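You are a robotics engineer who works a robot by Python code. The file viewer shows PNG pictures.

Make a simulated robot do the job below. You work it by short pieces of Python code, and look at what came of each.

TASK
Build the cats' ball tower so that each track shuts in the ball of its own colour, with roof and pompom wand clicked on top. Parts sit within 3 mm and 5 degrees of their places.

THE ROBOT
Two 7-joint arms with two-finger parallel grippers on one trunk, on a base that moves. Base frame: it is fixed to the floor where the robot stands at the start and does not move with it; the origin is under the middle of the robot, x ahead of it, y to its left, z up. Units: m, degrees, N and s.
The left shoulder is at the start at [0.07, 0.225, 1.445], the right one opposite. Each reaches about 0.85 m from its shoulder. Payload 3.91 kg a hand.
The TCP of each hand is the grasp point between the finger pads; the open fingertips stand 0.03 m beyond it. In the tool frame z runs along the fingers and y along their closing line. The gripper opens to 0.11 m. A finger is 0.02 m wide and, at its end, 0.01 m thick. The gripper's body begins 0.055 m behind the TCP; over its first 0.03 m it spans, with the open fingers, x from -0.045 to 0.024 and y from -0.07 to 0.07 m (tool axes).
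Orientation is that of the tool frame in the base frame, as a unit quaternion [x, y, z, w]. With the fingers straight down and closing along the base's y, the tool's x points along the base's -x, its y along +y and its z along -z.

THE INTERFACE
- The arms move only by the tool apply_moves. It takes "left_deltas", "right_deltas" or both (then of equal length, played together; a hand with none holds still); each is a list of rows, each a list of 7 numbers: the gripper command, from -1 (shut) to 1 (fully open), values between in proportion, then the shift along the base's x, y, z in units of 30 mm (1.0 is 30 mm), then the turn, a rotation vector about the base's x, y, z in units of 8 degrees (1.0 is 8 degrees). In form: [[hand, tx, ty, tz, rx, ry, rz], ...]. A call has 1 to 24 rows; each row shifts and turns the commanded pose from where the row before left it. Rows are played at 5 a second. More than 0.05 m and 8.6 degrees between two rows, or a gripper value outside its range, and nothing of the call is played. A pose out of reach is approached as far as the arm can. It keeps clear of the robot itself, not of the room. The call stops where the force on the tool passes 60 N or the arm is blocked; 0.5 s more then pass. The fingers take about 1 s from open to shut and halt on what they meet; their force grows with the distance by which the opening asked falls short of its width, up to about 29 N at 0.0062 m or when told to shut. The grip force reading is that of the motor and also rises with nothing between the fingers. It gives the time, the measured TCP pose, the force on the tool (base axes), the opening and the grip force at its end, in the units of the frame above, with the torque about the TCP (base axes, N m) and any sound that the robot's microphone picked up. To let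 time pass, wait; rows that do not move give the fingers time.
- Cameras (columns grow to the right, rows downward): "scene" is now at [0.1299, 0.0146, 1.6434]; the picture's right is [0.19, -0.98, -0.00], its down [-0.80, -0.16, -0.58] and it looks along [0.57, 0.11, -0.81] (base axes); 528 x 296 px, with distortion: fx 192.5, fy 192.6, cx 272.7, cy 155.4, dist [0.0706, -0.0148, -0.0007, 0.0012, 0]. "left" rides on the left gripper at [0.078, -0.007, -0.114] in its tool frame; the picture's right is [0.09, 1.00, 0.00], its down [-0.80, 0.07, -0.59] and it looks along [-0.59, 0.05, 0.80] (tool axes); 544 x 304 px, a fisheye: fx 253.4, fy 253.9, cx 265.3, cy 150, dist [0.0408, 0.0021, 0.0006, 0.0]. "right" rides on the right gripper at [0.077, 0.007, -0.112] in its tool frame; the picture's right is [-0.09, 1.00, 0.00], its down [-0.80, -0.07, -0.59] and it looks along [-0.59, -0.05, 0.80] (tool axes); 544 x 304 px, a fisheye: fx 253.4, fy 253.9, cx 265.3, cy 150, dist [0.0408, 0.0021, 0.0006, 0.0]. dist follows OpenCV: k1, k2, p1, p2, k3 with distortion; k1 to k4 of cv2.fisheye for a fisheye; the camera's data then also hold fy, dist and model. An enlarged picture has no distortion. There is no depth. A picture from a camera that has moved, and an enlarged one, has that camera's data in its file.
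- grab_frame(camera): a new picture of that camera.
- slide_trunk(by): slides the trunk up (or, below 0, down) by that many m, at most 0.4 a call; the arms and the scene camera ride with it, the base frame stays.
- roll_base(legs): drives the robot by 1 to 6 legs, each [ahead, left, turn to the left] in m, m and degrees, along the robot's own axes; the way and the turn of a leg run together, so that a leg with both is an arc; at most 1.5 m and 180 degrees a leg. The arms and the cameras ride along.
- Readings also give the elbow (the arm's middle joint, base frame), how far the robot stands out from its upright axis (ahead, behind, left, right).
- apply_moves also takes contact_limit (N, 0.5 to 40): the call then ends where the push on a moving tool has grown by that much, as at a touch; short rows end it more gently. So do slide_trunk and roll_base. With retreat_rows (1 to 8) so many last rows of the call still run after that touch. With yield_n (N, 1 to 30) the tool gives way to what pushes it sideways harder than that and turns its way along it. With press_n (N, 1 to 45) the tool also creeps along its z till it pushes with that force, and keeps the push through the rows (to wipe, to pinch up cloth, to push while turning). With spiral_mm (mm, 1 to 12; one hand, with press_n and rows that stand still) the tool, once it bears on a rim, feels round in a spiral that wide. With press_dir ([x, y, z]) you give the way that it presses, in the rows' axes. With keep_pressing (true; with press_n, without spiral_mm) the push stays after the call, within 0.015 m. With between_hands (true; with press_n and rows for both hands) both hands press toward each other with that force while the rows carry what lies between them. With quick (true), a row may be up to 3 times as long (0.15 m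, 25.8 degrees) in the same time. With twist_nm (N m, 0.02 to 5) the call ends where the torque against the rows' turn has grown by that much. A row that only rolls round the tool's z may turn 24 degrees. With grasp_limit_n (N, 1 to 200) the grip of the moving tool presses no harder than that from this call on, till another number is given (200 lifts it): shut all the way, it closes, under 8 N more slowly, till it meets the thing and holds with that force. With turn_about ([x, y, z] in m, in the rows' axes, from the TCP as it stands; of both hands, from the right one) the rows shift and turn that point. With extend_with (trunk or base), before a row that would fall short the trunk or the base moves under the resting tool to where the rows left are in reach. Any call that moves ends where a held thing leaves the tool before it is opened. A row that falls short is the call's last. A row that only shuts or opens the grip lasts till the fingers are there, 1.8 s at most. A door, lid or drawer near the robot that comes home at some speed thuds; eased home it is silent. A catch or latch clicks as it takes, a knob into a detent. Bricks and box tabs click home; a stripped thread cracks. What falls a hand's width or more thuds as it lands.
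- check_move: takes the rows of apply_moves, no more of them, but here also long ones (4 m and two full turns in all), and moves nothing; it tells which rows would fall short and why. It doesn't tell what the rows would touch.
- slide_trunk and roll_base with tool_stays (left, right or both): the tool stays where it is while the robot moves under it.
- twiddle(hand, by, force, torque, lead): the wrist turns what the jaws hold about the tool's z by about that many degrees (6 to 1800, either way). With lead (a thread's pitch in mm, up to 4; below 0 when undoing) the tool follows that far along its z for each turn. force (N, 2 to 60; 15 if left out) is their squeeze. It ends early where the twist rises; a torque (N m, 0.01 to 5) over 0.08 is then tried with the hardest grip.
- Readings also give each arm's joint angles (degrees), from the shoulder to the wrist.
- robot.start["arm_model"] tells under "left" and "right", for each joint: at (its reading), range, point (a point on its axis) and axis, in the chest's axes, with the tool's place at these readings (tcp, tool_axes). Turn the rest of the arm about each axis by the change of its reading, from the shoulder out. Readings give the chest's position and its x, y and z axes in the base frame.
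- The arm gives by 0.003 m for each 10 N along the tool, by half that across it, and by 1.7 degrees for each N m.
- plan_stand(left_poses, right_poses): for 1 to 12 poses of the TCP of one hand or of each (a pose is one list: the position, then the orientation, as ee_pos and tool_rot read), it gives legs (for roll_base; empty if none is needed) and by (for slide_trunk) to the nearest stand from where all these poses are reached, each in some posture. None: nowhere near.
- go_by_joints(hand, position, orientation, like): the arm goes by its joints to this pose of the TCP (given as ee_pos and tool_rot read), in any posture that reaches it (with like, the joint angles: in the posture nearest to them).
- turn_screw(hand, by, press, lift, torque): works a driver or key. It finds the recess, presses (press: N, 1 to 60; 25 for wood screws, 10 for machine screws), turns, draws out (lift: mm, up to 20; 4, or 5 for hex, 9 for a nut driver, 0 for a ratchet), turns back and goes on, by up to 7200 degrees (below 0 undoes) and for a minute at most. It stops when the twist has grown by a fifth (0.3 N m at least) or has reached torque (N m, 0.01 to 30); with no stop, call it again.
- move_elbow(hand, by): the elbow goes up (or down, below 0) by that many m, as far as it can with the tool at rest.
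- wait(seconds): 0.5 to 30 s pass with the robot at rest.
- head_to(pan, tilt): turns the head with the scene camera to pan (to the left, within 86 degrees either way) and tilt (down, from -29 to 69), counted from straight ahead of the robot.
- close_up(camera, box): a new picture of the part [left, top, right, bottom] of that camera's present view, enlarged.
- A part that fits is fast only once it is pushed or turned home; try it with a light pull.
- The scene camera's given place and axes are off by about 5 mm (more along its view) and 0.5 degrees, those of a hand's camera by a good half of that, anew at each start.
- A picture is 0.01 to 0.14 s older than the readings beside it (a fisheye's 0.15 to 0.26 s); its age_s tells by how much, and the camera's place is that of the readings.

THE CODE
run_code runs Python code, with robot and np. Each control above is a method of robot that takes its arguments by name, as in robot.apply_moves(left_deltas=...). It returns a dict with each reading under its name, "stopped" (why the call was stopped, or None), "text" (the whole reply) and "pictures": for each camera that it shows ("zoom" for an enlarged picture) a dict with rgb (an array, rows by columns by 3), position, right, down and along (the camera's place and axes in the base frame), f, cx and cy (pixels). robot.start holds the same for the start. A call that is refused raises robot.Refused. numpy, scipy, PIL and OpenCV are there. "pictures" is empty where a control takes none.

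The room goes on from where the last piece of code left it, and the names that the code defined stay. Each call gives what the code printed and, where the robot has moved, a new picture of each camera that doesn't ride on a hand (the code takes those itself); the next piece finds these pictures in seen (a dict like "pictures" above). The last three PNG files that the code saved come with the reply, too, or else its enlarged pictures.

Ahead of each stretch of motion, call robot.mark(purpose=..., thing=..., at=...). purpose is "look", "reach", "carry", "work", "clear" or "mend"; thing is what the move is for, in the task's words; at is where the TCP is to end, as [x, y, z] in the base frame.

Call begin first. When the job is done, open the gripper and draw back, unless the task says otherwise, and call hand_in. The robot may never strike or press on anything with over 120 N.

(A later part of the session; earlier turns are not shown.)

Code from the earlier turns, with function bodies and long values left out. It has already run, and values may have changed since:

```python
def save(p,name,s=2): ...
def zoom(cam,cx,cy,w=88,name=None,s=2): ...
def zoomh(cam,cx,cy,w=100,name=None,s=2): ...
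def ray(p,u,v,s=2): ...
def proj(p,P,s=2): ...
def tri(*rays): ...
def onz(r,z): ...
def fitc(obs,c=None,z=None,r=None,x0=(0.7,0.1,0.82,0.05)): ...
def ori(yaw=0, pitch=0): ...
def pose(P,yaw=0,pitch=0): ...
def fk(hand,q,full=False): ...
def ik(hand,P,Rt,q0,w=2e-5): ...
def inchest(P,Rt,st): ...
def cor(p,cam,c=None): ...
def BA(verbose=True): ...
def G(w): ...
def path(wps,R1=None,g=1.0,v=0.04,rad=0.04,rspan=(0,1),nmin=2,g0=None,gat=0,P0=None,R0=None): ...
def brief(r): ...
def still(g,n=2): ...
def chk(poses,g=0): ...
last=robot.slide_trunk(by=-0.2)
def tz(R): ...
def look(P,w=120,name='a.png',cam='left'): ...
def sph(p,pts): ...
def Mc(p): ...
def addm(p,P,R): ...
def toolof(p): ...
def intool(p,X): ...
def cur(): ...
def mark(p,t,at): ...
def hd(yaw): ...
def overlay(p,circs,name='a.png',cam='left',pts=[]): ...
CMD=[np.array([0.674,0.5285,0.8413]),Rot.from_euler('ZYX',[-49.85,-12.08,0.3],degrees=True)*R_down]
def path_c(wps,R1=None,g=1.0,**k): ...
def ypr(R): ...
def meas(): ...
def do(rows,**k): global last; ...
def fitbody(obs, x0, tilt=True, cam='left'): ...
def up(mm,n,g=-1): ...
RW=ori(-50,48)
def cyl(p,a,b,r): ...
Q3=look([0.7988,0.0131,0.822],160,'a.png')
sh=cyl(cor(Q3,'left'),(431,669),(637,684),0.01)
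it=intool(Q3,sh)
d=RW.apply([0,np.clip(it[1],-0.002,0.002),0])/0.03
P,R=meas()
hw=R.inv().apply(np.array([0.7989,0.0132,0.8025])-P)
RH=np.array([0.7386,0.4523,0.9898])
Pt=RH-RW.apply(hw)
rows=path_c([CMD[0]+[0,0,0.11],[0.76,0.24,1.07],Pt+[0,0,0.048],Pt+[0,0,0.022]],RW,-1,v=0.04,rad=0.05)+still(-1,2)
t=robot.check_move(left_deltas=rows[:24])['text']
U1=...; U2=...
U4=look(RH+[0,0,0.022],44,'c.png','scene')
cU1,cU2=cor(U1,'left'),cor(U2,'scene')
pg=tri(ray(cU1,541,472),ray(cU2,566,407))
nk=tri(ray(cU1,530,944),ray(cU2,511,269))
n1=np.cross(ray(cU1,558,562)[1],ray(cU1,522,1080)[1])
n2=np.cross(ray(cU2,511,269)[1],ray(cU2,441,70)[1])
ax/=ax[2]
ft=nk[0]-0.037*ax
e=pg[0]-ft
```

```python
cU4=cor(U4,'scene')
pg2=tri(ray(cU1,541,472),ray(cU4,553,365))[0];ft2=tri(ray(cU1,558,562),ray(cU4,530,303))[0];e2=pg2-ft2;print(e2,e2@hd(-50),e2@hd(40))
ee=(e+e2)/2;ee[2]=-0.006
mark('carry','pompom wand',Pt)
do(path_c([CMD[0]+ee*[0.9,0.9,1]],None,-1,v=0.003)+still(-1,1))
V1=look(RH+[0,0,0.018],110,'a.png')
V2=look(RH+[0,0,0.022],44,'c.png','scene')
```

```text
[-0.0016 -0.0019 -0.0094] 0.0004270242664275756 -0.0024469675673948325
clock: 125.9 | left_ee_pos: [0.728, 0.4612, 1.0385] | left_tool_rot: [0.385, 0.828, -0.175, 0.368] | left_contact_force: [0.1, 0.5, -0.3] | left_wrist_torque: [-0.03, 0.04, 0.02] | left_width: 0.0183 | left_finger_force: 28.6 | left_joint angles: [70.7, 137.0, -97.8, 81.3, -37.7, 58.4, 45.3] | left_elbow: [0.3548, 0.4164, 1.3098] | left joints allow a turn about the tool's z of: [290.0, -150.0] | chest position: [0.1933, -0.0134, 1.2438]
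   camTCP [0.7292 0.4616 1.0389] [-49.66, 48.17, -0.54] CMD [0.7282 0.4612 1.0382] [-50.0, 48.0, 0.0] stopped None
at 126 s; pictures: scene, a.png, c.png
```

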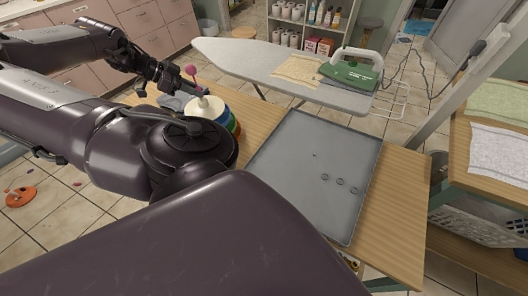

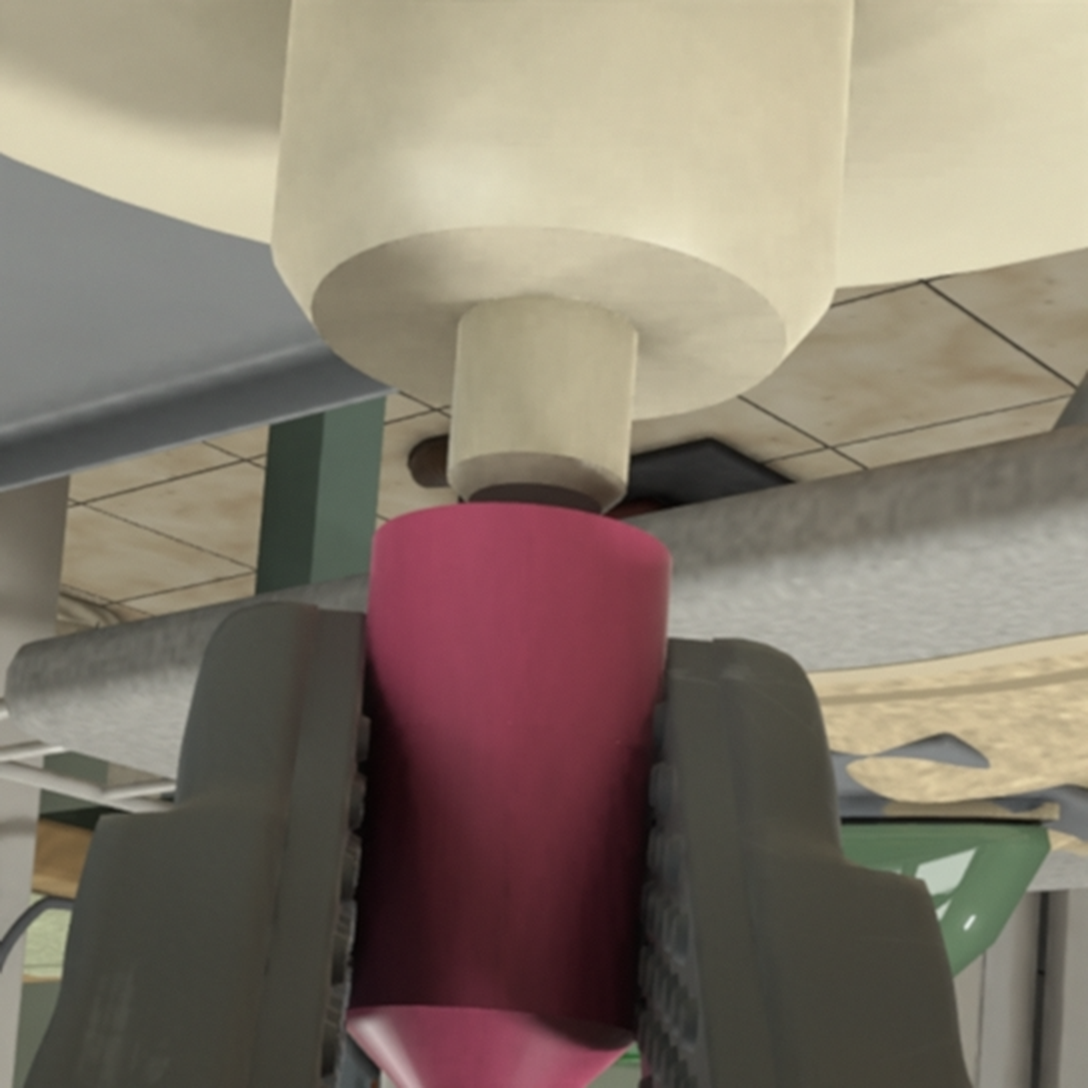

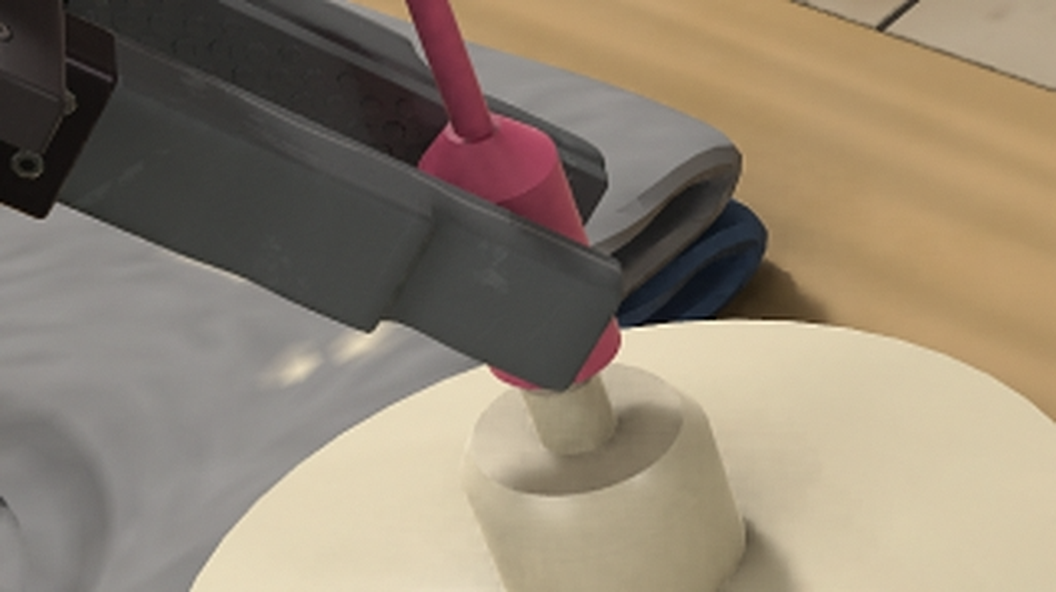

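```python
cV1,cV2=cor(V1,'left'),cor(V2,'scene')
pg2=tri(ray(cV1,536,506),ray(cV2,553,365))[0];ft2=tri(ray(cV1,522,546),ray(cV2,554,349))[0];e2=pg2-ft2;print(e2,e2@hd(-50),e2@hd(40))
mark('carry','pompom wand',Pt)
rows=[[-1,0.7*e2[0]/0.03,0.7*e2[1]/0.03,-0.0015/0.03,0,0,0]]+up(-16.5,11)
do(rows,contact_limit=4)
V3=look(RH+[0,0,0.012],110,'a.png')
V4=look(RH+[0,0,0.05],90,'c.png','scene')
```

```text
[-1.0e-04  1.0e-03 -2.7e-03] -0.0008303232040876256 0.0005661831653746504
clock: 127.7 | left_ee_pos: [0.7277, 0.4613, 1.033] | left_tool_rot: [0.386, 0.828, -0.174, 0.368] | left_contact_force: [0.8, 1.4, 0.2] | left_wrist_torque: [0.02, -0.03, 0.01] | left_width: 0.0183 | left_finger_force: 28.6 | left_joint angles: [71.4, 136.9, -98.7, 81.3, -37.3, 57.9, 45.0] | left_elbow: [0.3579, 0.4177, 1.3051] | left joints allow a turn about the tool's z of: [290.0, -150.0] | chest position: [0.1934, -0.0132, 1.2438] | stopped in row 6 (left hand): the force on the tool changed by as much as was asked; the commanded pose now lies on the row's line, as far along as the tool got
   camTCP [0.7279 0.4619 1.0321] [-49.9, 48.14, -0.2] CMD [0.7278 0.4616 1.0326] [-49.9, 48.14, -0.2] stopped stopped in row 6 (left hand): the force on the tool changed by as much as was asked; the commanded pose now lies on the row's line, as far along as the tool got
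at 128 s; pictures: scene, a.png, c.png
```

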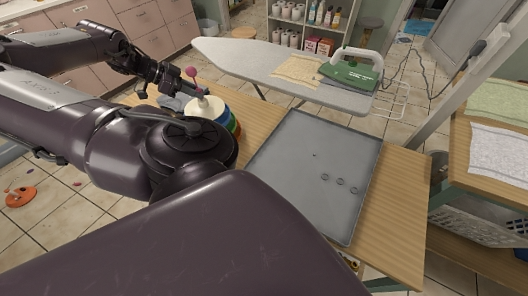

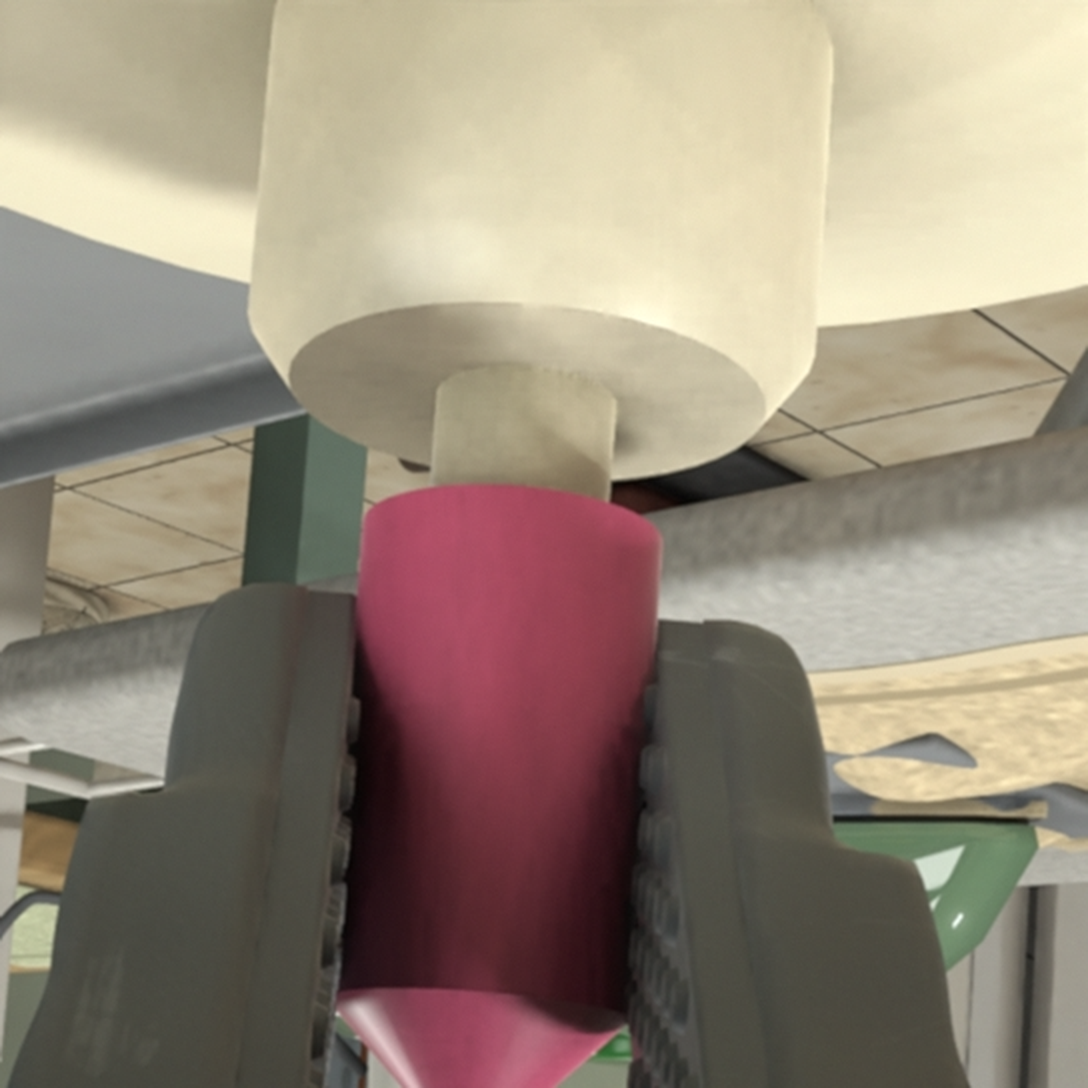

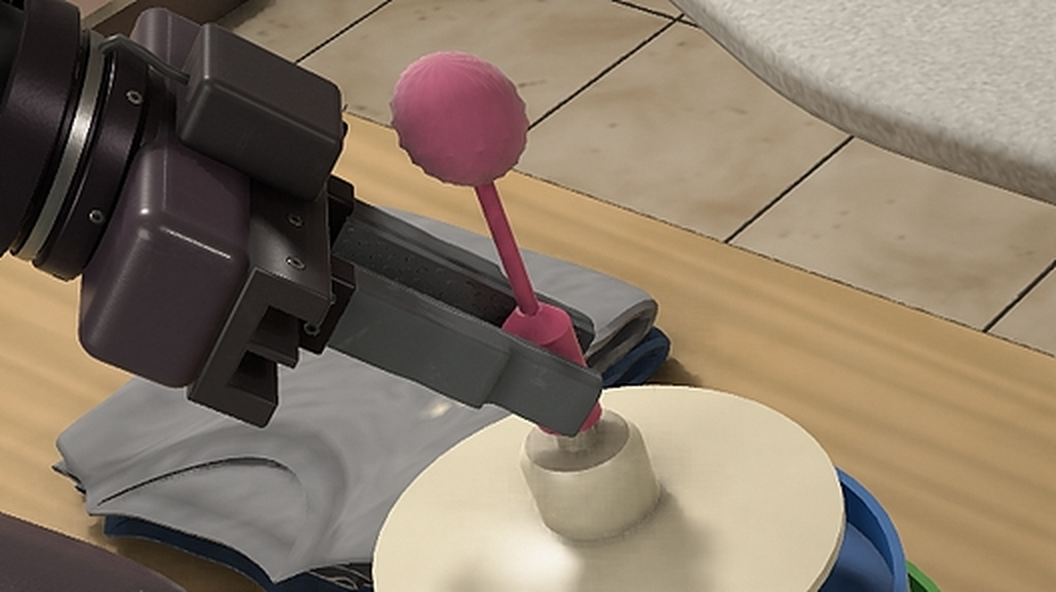

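```python
mark('work','pompom wand',Pt)
do([[-1,0.0002/0.03,0.0003/0.03,-0.0015/0.03,0,0,0]]+up(-15,10),contact_limit=18)
V5=look(RH+[0,0,0.012],110,'a.png')
V6=look(RH+[0,0,0.05],90,'c.png','scene')
```

```text
clock: 130.2 | left_ee_pos: [0.7276, 0.4622, 1.0224] | left_tool_rot: [0.385, 0.827, -0.172, 0.371] | left_contact_force: [3.5, 1.0, 13.1] | left_wrist_torque: [-0.05, 0.06, 0.0] | left_width: 0.0183 | left_finger_force: 29.0 | left_joint angles: [72.6, 136.0, -100.6, 80.1, -36.4, 57.8, 44.3] | left_elbow: [0.3639, 0.4214, 1.3009] | left joints allow a turn about the tool's z of: [290.0, -150.0] | chest position: [0.1919, -0.0144, 1.2444] | heard: snap
   camTCP [0.7279 0.4627 1.0219] [-50.23, 48.3, 0.12] CMD [0.728  0.4619 1.0161] [-49.9, 48.14, -0.2] stopped None
at 130 s; pictures: scene, a.png, c.png
```

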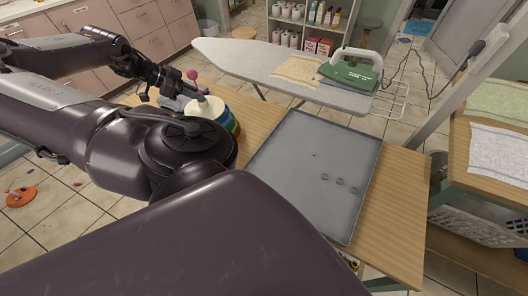

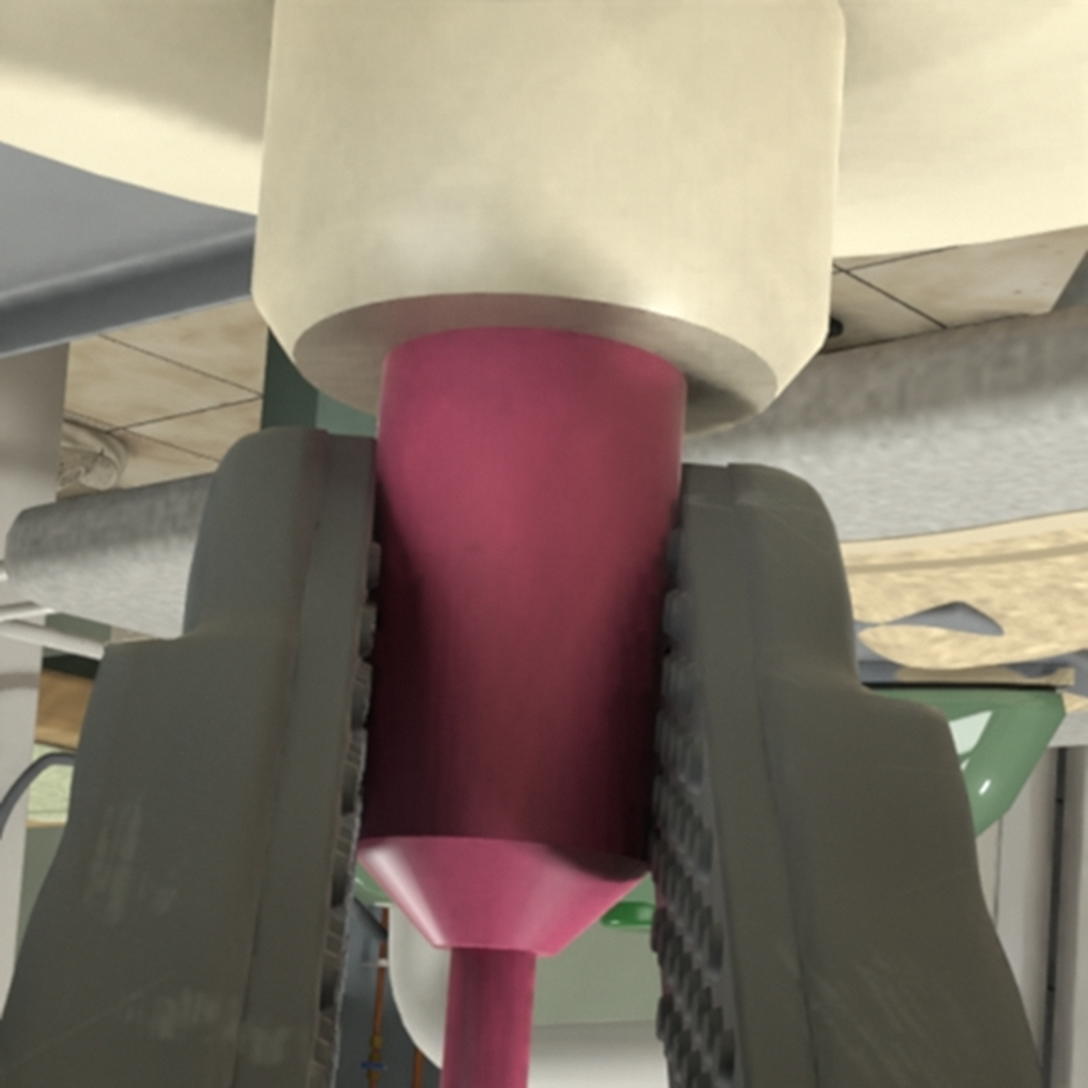

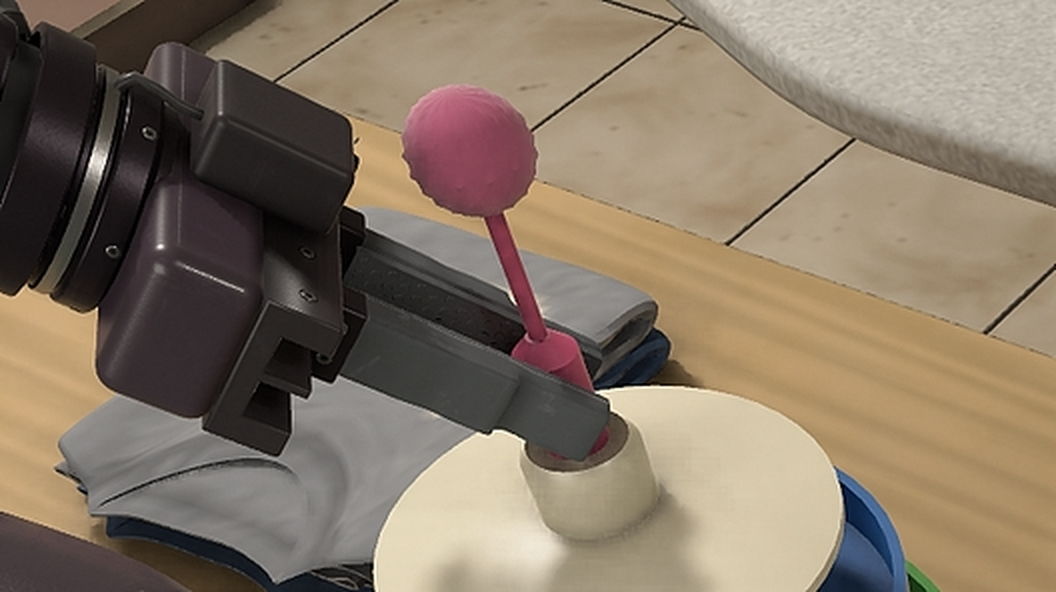

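```python
mark('work','pompom wand',CMD[0]+[0,0,0.0078])
do(up(5.4,2)+up(2.4,2)+still(-1,3))
V7=look(RH+[0,0,0.012],110,'a.png')
```

```text
clock: 131.8 | left_ee_pos: [0.7283, 0.4613, 1.0259] | left_tool_rot: [0.385, 0.828, -0.173, 0.369] | left_contact_force: [0.5, 1.2, -0.1] | left_mean force: [0.58, 1.05, -2.4] | left_wrist_torque: [0.0, -0.04, 0.0] | left_width: 0.0183 | left_finger_force: 28.8 | left_joint angles: [72.1, 136.5, -99.8, 81.0, -36.8, 57.6, 44.7] | left_elbow: [0.3562, 0.4192, 1.3006] | left joints allow a turn about the tool's z of: [290.0, -150.0] | chest position: [0.193, -0.013, 1.2442] | heard: pop
   camTCP [0.7282 0.4626 1.0245] [-49.75, 48.11, -0.35] CMD [0.728  0.4619 1.0239] [-49.9, 48.14, -0.2] stopped None
at 132 s; pictures: scene, a.png
```

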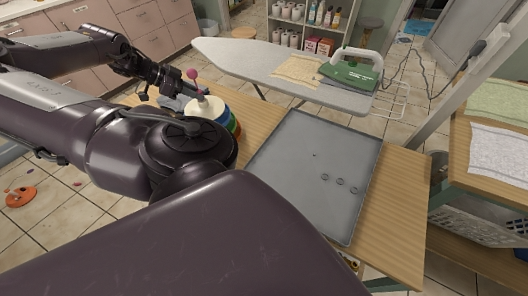

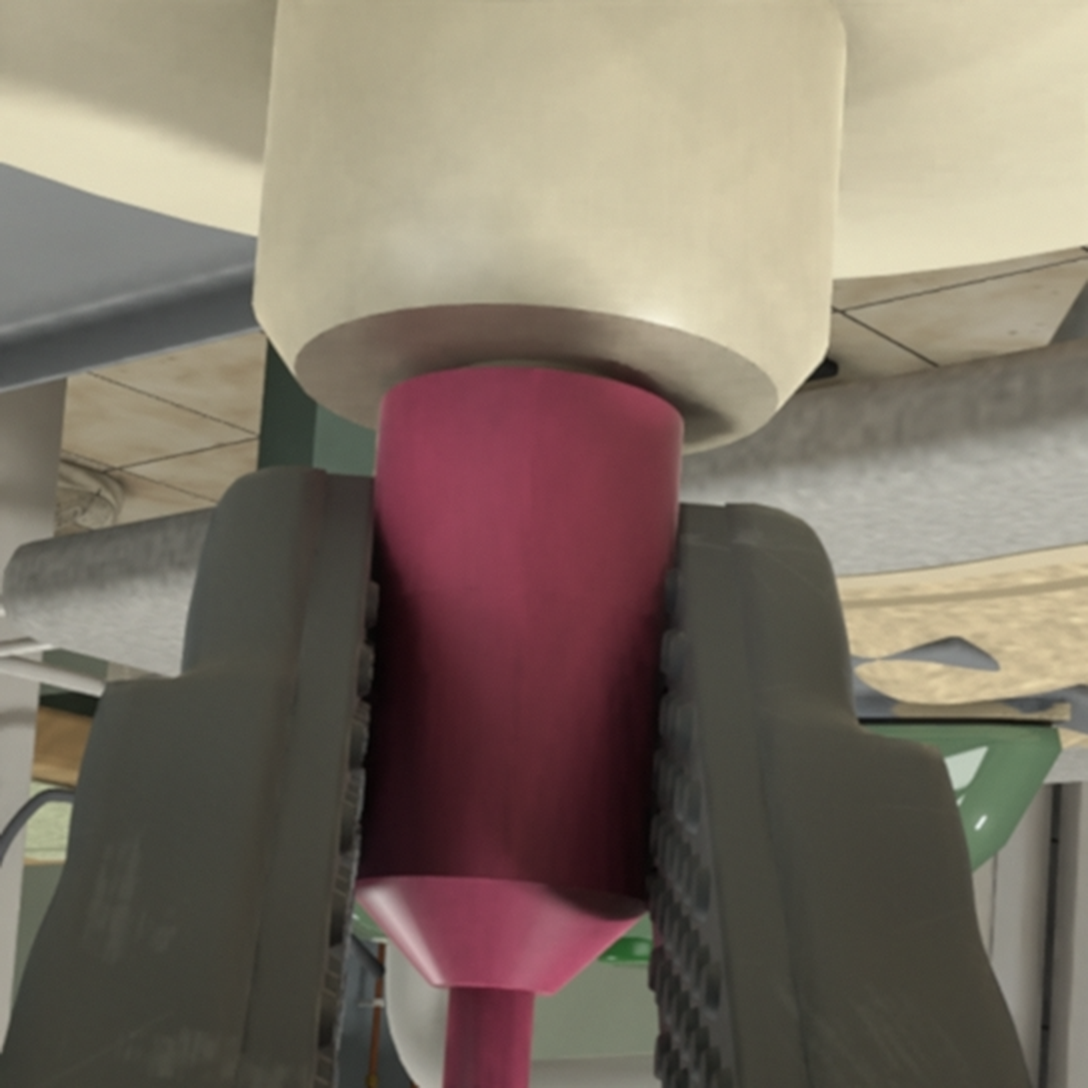

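```python
mark('mend','pompom wand',CMD[0]+[0,0,0.0115])
do(path_c([CMD[0]+[0.0001,0.0003,0.0115]],None,-1,v=0.004)+still(-1,1))
V8=look(RH+[0,0,0.018],110,'a.png')
V9=look(RH+[0,0,0.022],44,'c.png','scene')
```

```text
clock: 132.9 | left_ee_pos: [0.727, 0.4618, 1.0361] | left_tool_rot: [0.385, 0.828, -0.174, 0.368] | left_contact_force: [0.3, 0.6, -0.1] | left_wrist_torque: [-0.02, 0.0, 0.01] | left_width: 0.0183 | left_finger_force: 28.9 | left_joint angles: [70.9, 137.0, -98.1, 81.2, -37.6, 58.4, 45.1] | left_elbow: [0.3558, 0.4191, 1.3074] | left joints allow a turn about the tool's z of: [290.0, -150.0] | chest position: [0.193, -0.0131, 1.2441]
   camTCP [0.7277 0.462  1.0366] [-49.83, 48.12, -0.41] CMD [0.7281 0.4622 1.0354] [-49.9, 48.14, -0.2] stopped None
at 133 s; pictures: scene, a.png, c.png
```

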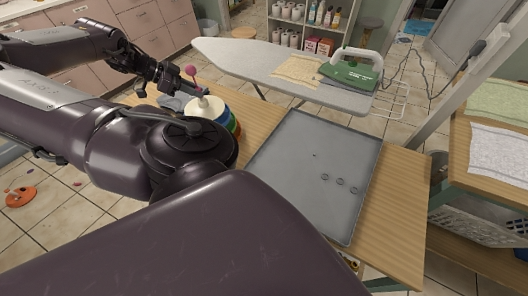

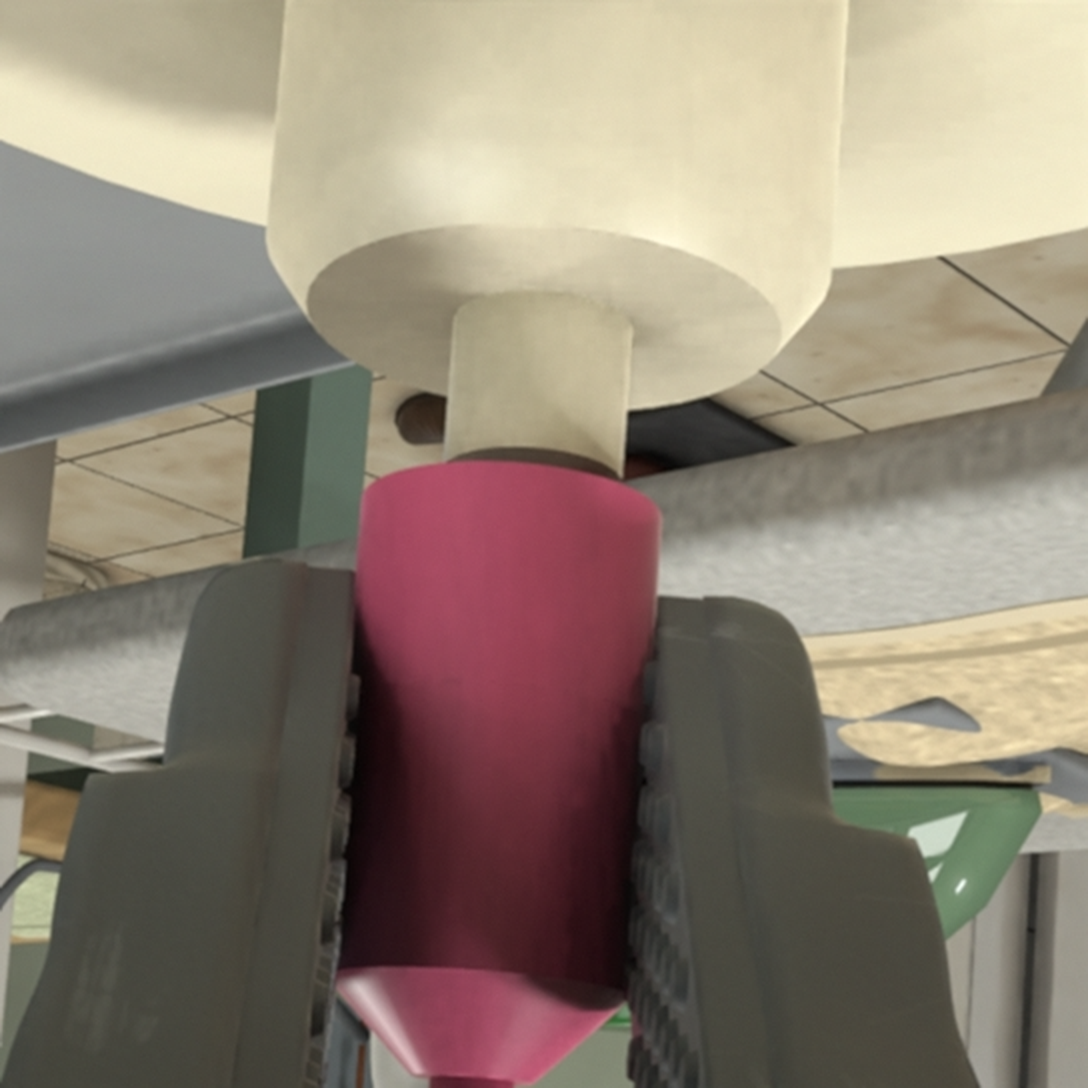

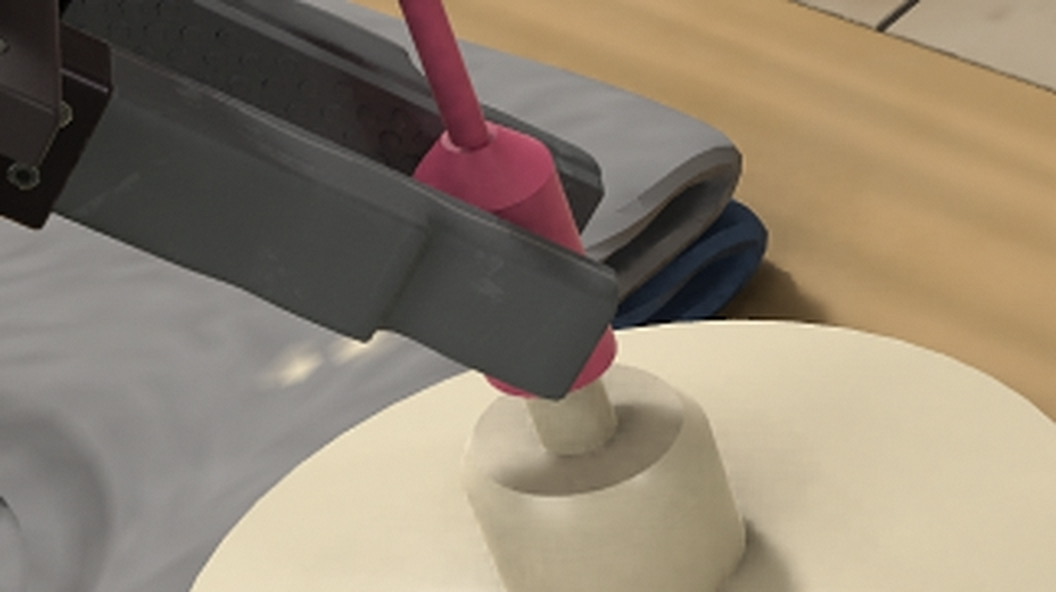

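```python
mark('mend','pompom wand',Pt)
d=0.0013*hd(40)/0.03
do([[-1,float(d[0]),float(d[1]),-0.0005/0.03,0,0,0]]+up(-21,14),contact_limit=22)
V10=look(RH+[0,0,0.012],110,'a.png')
```

```text
clock: 136.1 | left_ee_pos: [0.728, 0.4621, 1.0226] | left_tool_rot: [0.387, 0.826, -0.174, 0.372] | left_contact_force: [-0.8, -1.9, 17.9] | left_wrist_torque: [-0.12, 0.06, -0.08] | left_width: 0.0183 | left_finger_force: 28.4 | left_joint angles: [72.6, 135.5, -100.9, 79.5, -36.3, 58.3, 44.2] | left_elbow: [0.3641, 0.4194, 1.3004] | left joints allow a turn about the tool's z of: [290.0, -150.0] | chest position: [0.1904, -0.0146, 1.2436] | heard: snap
   camTCP [0.7298 0.4633 1.0233] [-50.12, 48.56, -0.09] CMD [0.7291 0.463  1.0139] [-49.9, 48.14, -0.2] stopped None
at 136 s; pictures: scene, a.png
```

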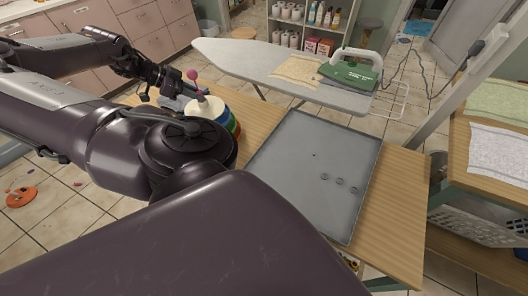

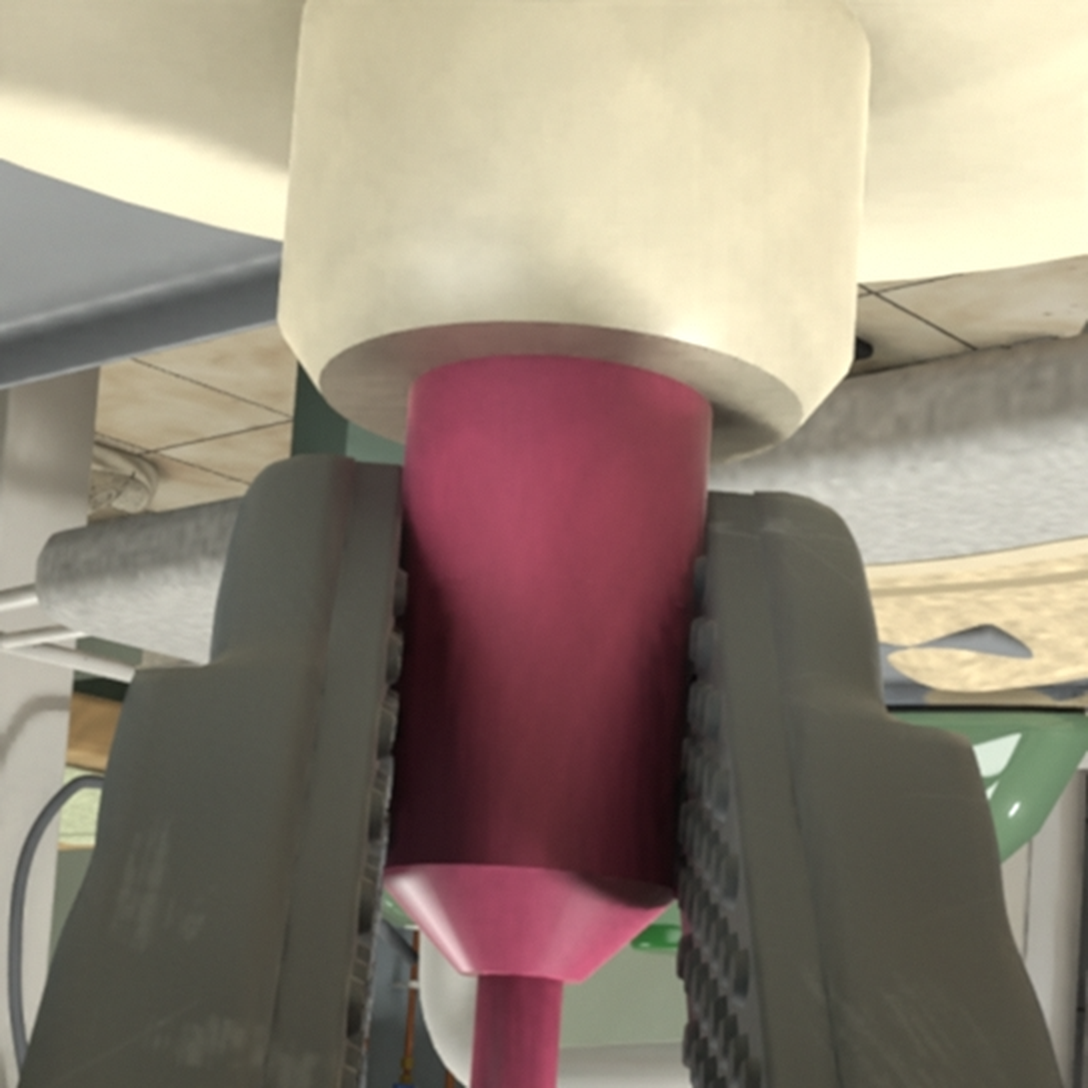

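```python
mark('work','pompom wand',CMD[0]+[0,0,0.008])
d=-0.0003*hd(40)/0.03/3
do([[-1,float(d[0]),float(d[1]),6.8/30/3,0,0,0]]*3+still(-1,3))
fz=last['left_mean force'][2];print(fz)
if fz>-1.2 and 'pop' not in last['text']:
    do(up(min((fz+1.8)/2.6,1.6),2)+still(-1,3))
V11=look(RH+[0,0,0.012],110,'a.png')
```

```text
clock: 137.4 | left_ee_pos: [0.7281, 0.462, 1.0227] | left_tool_rot: [0.386, 0.827, -0.173, 0.371] | left_contact_force: [-1.4, -0.1, 2.7] | left_mean force: [-1.09, -0.38, 2.31] | left_wrist_torque: [-0.05, -0.12, -0.07] | left_width: 0.0183 | left_finger_force: 29.3 | left_joint angles: [72.5, 136.1, -100.4, 80.4, -36.6, 57.8, 44.4] | left_elbow: [0.3596, 0.419, 1.3035] | left joints allow a turn about the tool's z of: [290.0, -150.0] | chest position: [0.1926, -0.0138, 1.2427]
   camTCP [0.728  0.4628 1.0232] [-50.11, 48.3, -0.03] CMD [0.7289 0.4628 1.0207] [-49.9, 48.14, -0.2] stopped None
2.31
clock: 138.5 | left_ee_pos: [0.7282, 0.4621, 1.0227] | left_tool_rot: [0.386, 0.827, -0.173, 0.37] | left_contact_force: [-3.0, -1.6, 0.5] | left_mean force: [-2.93, -1.7, -0.03] | left_wrist_torque: [0.02, -0.14, -0.08] | left_width: 0.0183 | left_finger_force: 29.3 | left_joint angles: [72.3, 135.9, -100.4, 80.2, -36.7, 57.9, 44.3] | left_elbow: [0.3632, 0.423, 1.3034] | left joints allow a turn about the tool's z of: [290.0, -150.0] | chest position: [0.1926, -0.014, 1.2427]
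   camTCP [0.7281 0.463  1.0232] [-50.12, 48.22, -0.13] CMD [0.7289 0.4628 1.0222] [-49.9, 48.14, -0.2] stopped None
at 139 s; pictures: scene, a.png
```

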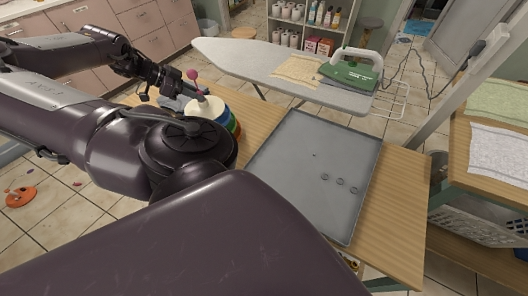

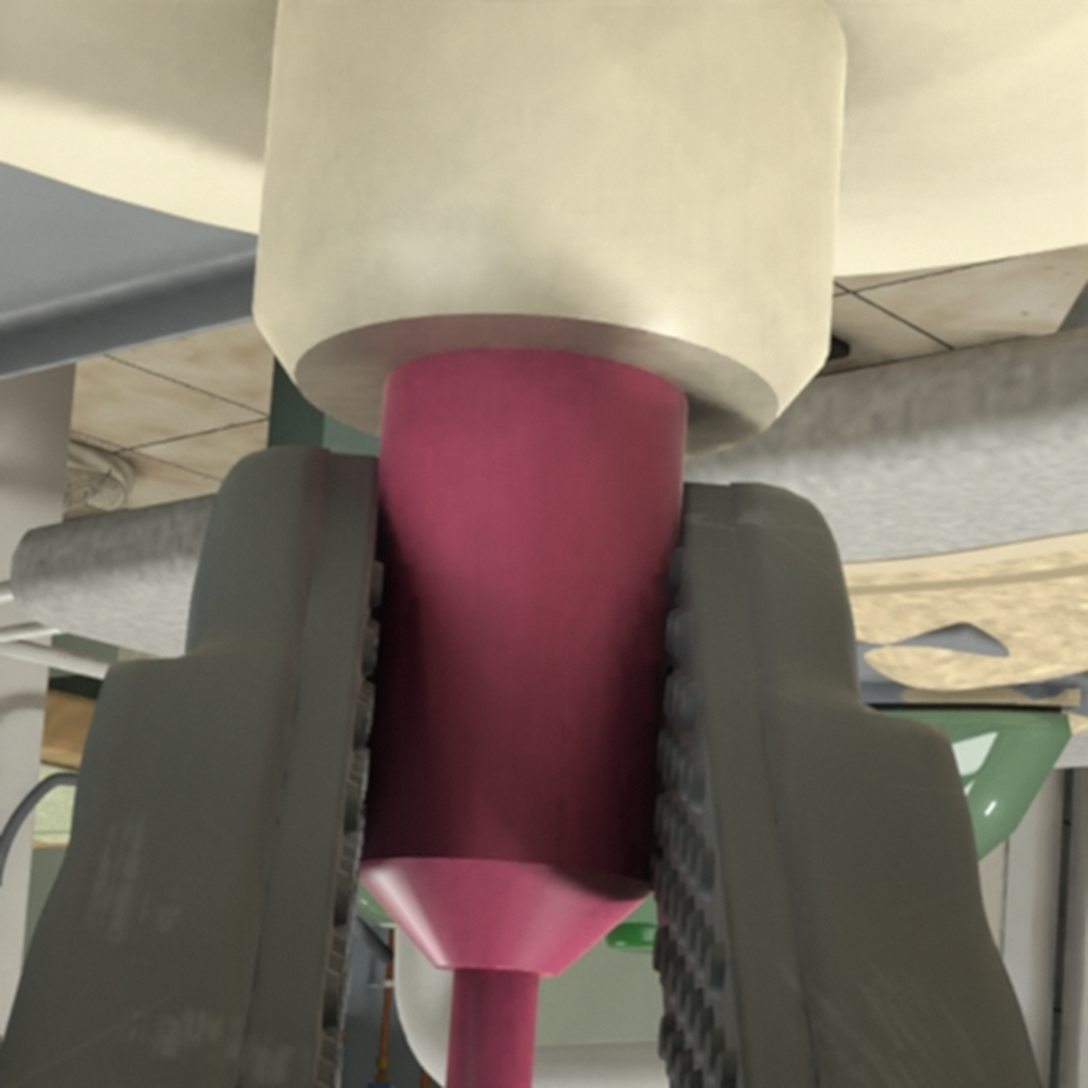

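```python
d=-0.0005*hd(30)/0.03
do([[-1,float(d[0]),float(d[1]),0.8/30,0,0,0]]+still(-1,3))
V12=look(RH+[0,0,0.012],110,'a.png')
```

```text
clock: 139.4 | left_ee_pos: [0.7283, 0.4623, 1.0228] | left_tool_rot: [0.386, 0.827, -0.175, 0.37] | left_contact_force: [-1.7, -1.9, -3.6] | left_mean force: [-1.52, -1.62, -3.0] | left_wrist_torque: [0.02, -0.07, -0.08] | left_width: 0.0183 | left_finger_force: 28.8 | left_joint angles: [72.3, 136.1, -100.3, 80.4, -36.7, 57.9, 44.3] | left_elbow: [0.3595, 0.4181, 1.3012] | left joints allow a turn about the tool's z of: [290.0, -150.0] | chest position: [0.1942, -0.0128, 1.242]
   camTCP [0.7284 0.4637 1.0225] [-50.02, 48.23, -0.22] CMD [0.7284 0.4626 1.023 ] [-49.9, 48.14, -0.2] stopped None
at 139 s; pictures: scene, a.png
```

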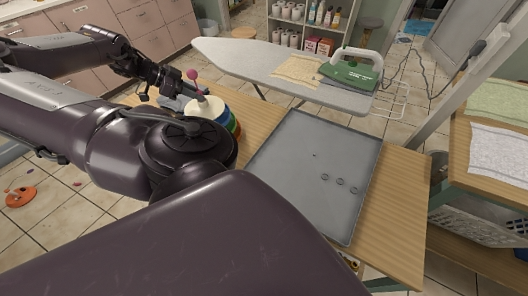

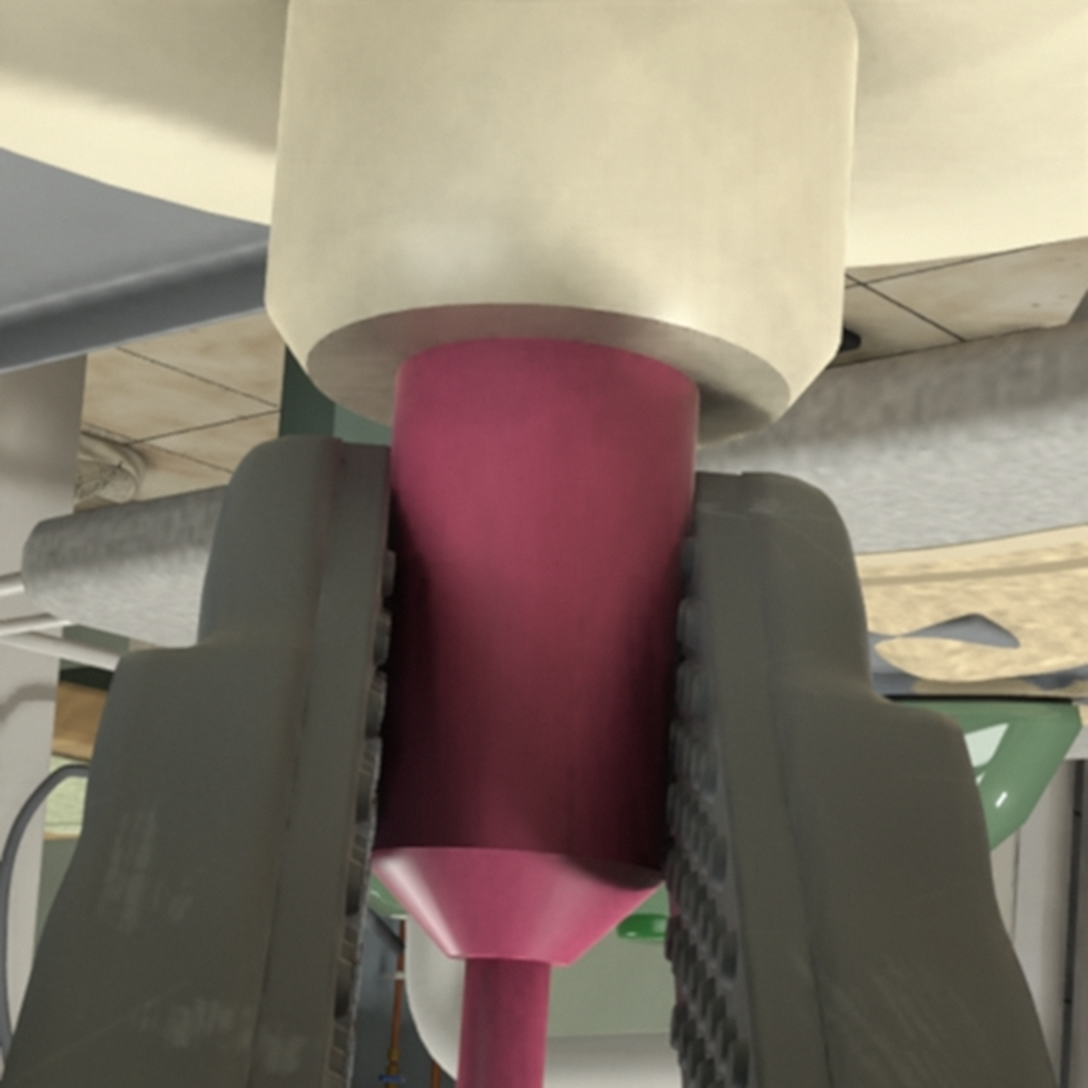

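```python
Pe=CMD[0]-0.14*hd(-50)+[0,0,0.06]
mark('clear','pompom wand',Pe)
do(up(-1.6,1)+still(G(0.06),1))
rows=path_c([CMD[0]-0.06*tz(RW),Pe],None,1.0,g0=G(0.06),gat=0.15,v=0.03)
t=robot.check_move(left_deltas=rows)['text'];print(len(rows),t)
if 'every row' in t and 'pop' not in last['text']:
    do(rows)
    Y1=look(RH+[0,0,-0.04],300,'a.png')
    Y2=look(RH+[0,0,-0.01],170,'c.png','scene')
    Y3=look(RH+[0,0,0.02],80,'b.png')
```

```text
clock: 140.7 | left_ee_pos: [0.7285, 0.4622, 1.0226] | left_tool_rot: [0.387, 0.828, -0.174, 0.368] | left_contact_force: [-0.7, 0.0, -0.7] | left_wrist_torque: [-0.05, -0.03, 0.0] | left_width: 0.0597 | left_finger_force: 0.1 | left_joint angles: [72.2, 136.1, -100.3, 80.4, -36.7, 57.7, 44.3] | left_elbow: [0.3595, 0.4181, 1.3012] | left joints allow a turn about the tool's z of: [290.0, -150.0] | chest position: [0.1941, -0.0128, 1.242]
   camTCP [0.7285 0.4636 1.0223] [-50.11, 48.15, -0.13] CMD [0.7284 0.4626 1.0214] [-49.9, 48.14, -0.2] stopped None
8 every row is in reach
clock: 142.8 | left_ee_pos: [0.6383, 0.5707, 1.0825] | left_tool_rot: [0.386, 0.829, -0.173, 0.366] | left_contact_force: [0.0, 0.8, 0.5] | left_wrist_torque: [-0.04, 0.02, -0.04] | left_width: 0.11 | left_finger_force: 0.0 | left_joint angles: [60.4, 137.5, -106.0, 61.6, -34.6, 82.7, 35.6] | left_elbow: [0.3632, 0.4075, 1.3419] | left joints allow a turn about the tool's z of: [270.0, -130.0] | chest position: [0.1938, -0.0125, 1.242]
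   camTCP [0.6389 0.5721 1.0818] [-49.68, 47.89, -0.38] CMD [0.6384 0.5698 1.083 ] [-49.9, 48.14, -0.2] stopped None
at 143 s; pictures: scene, a.png, c.png, b.png
```

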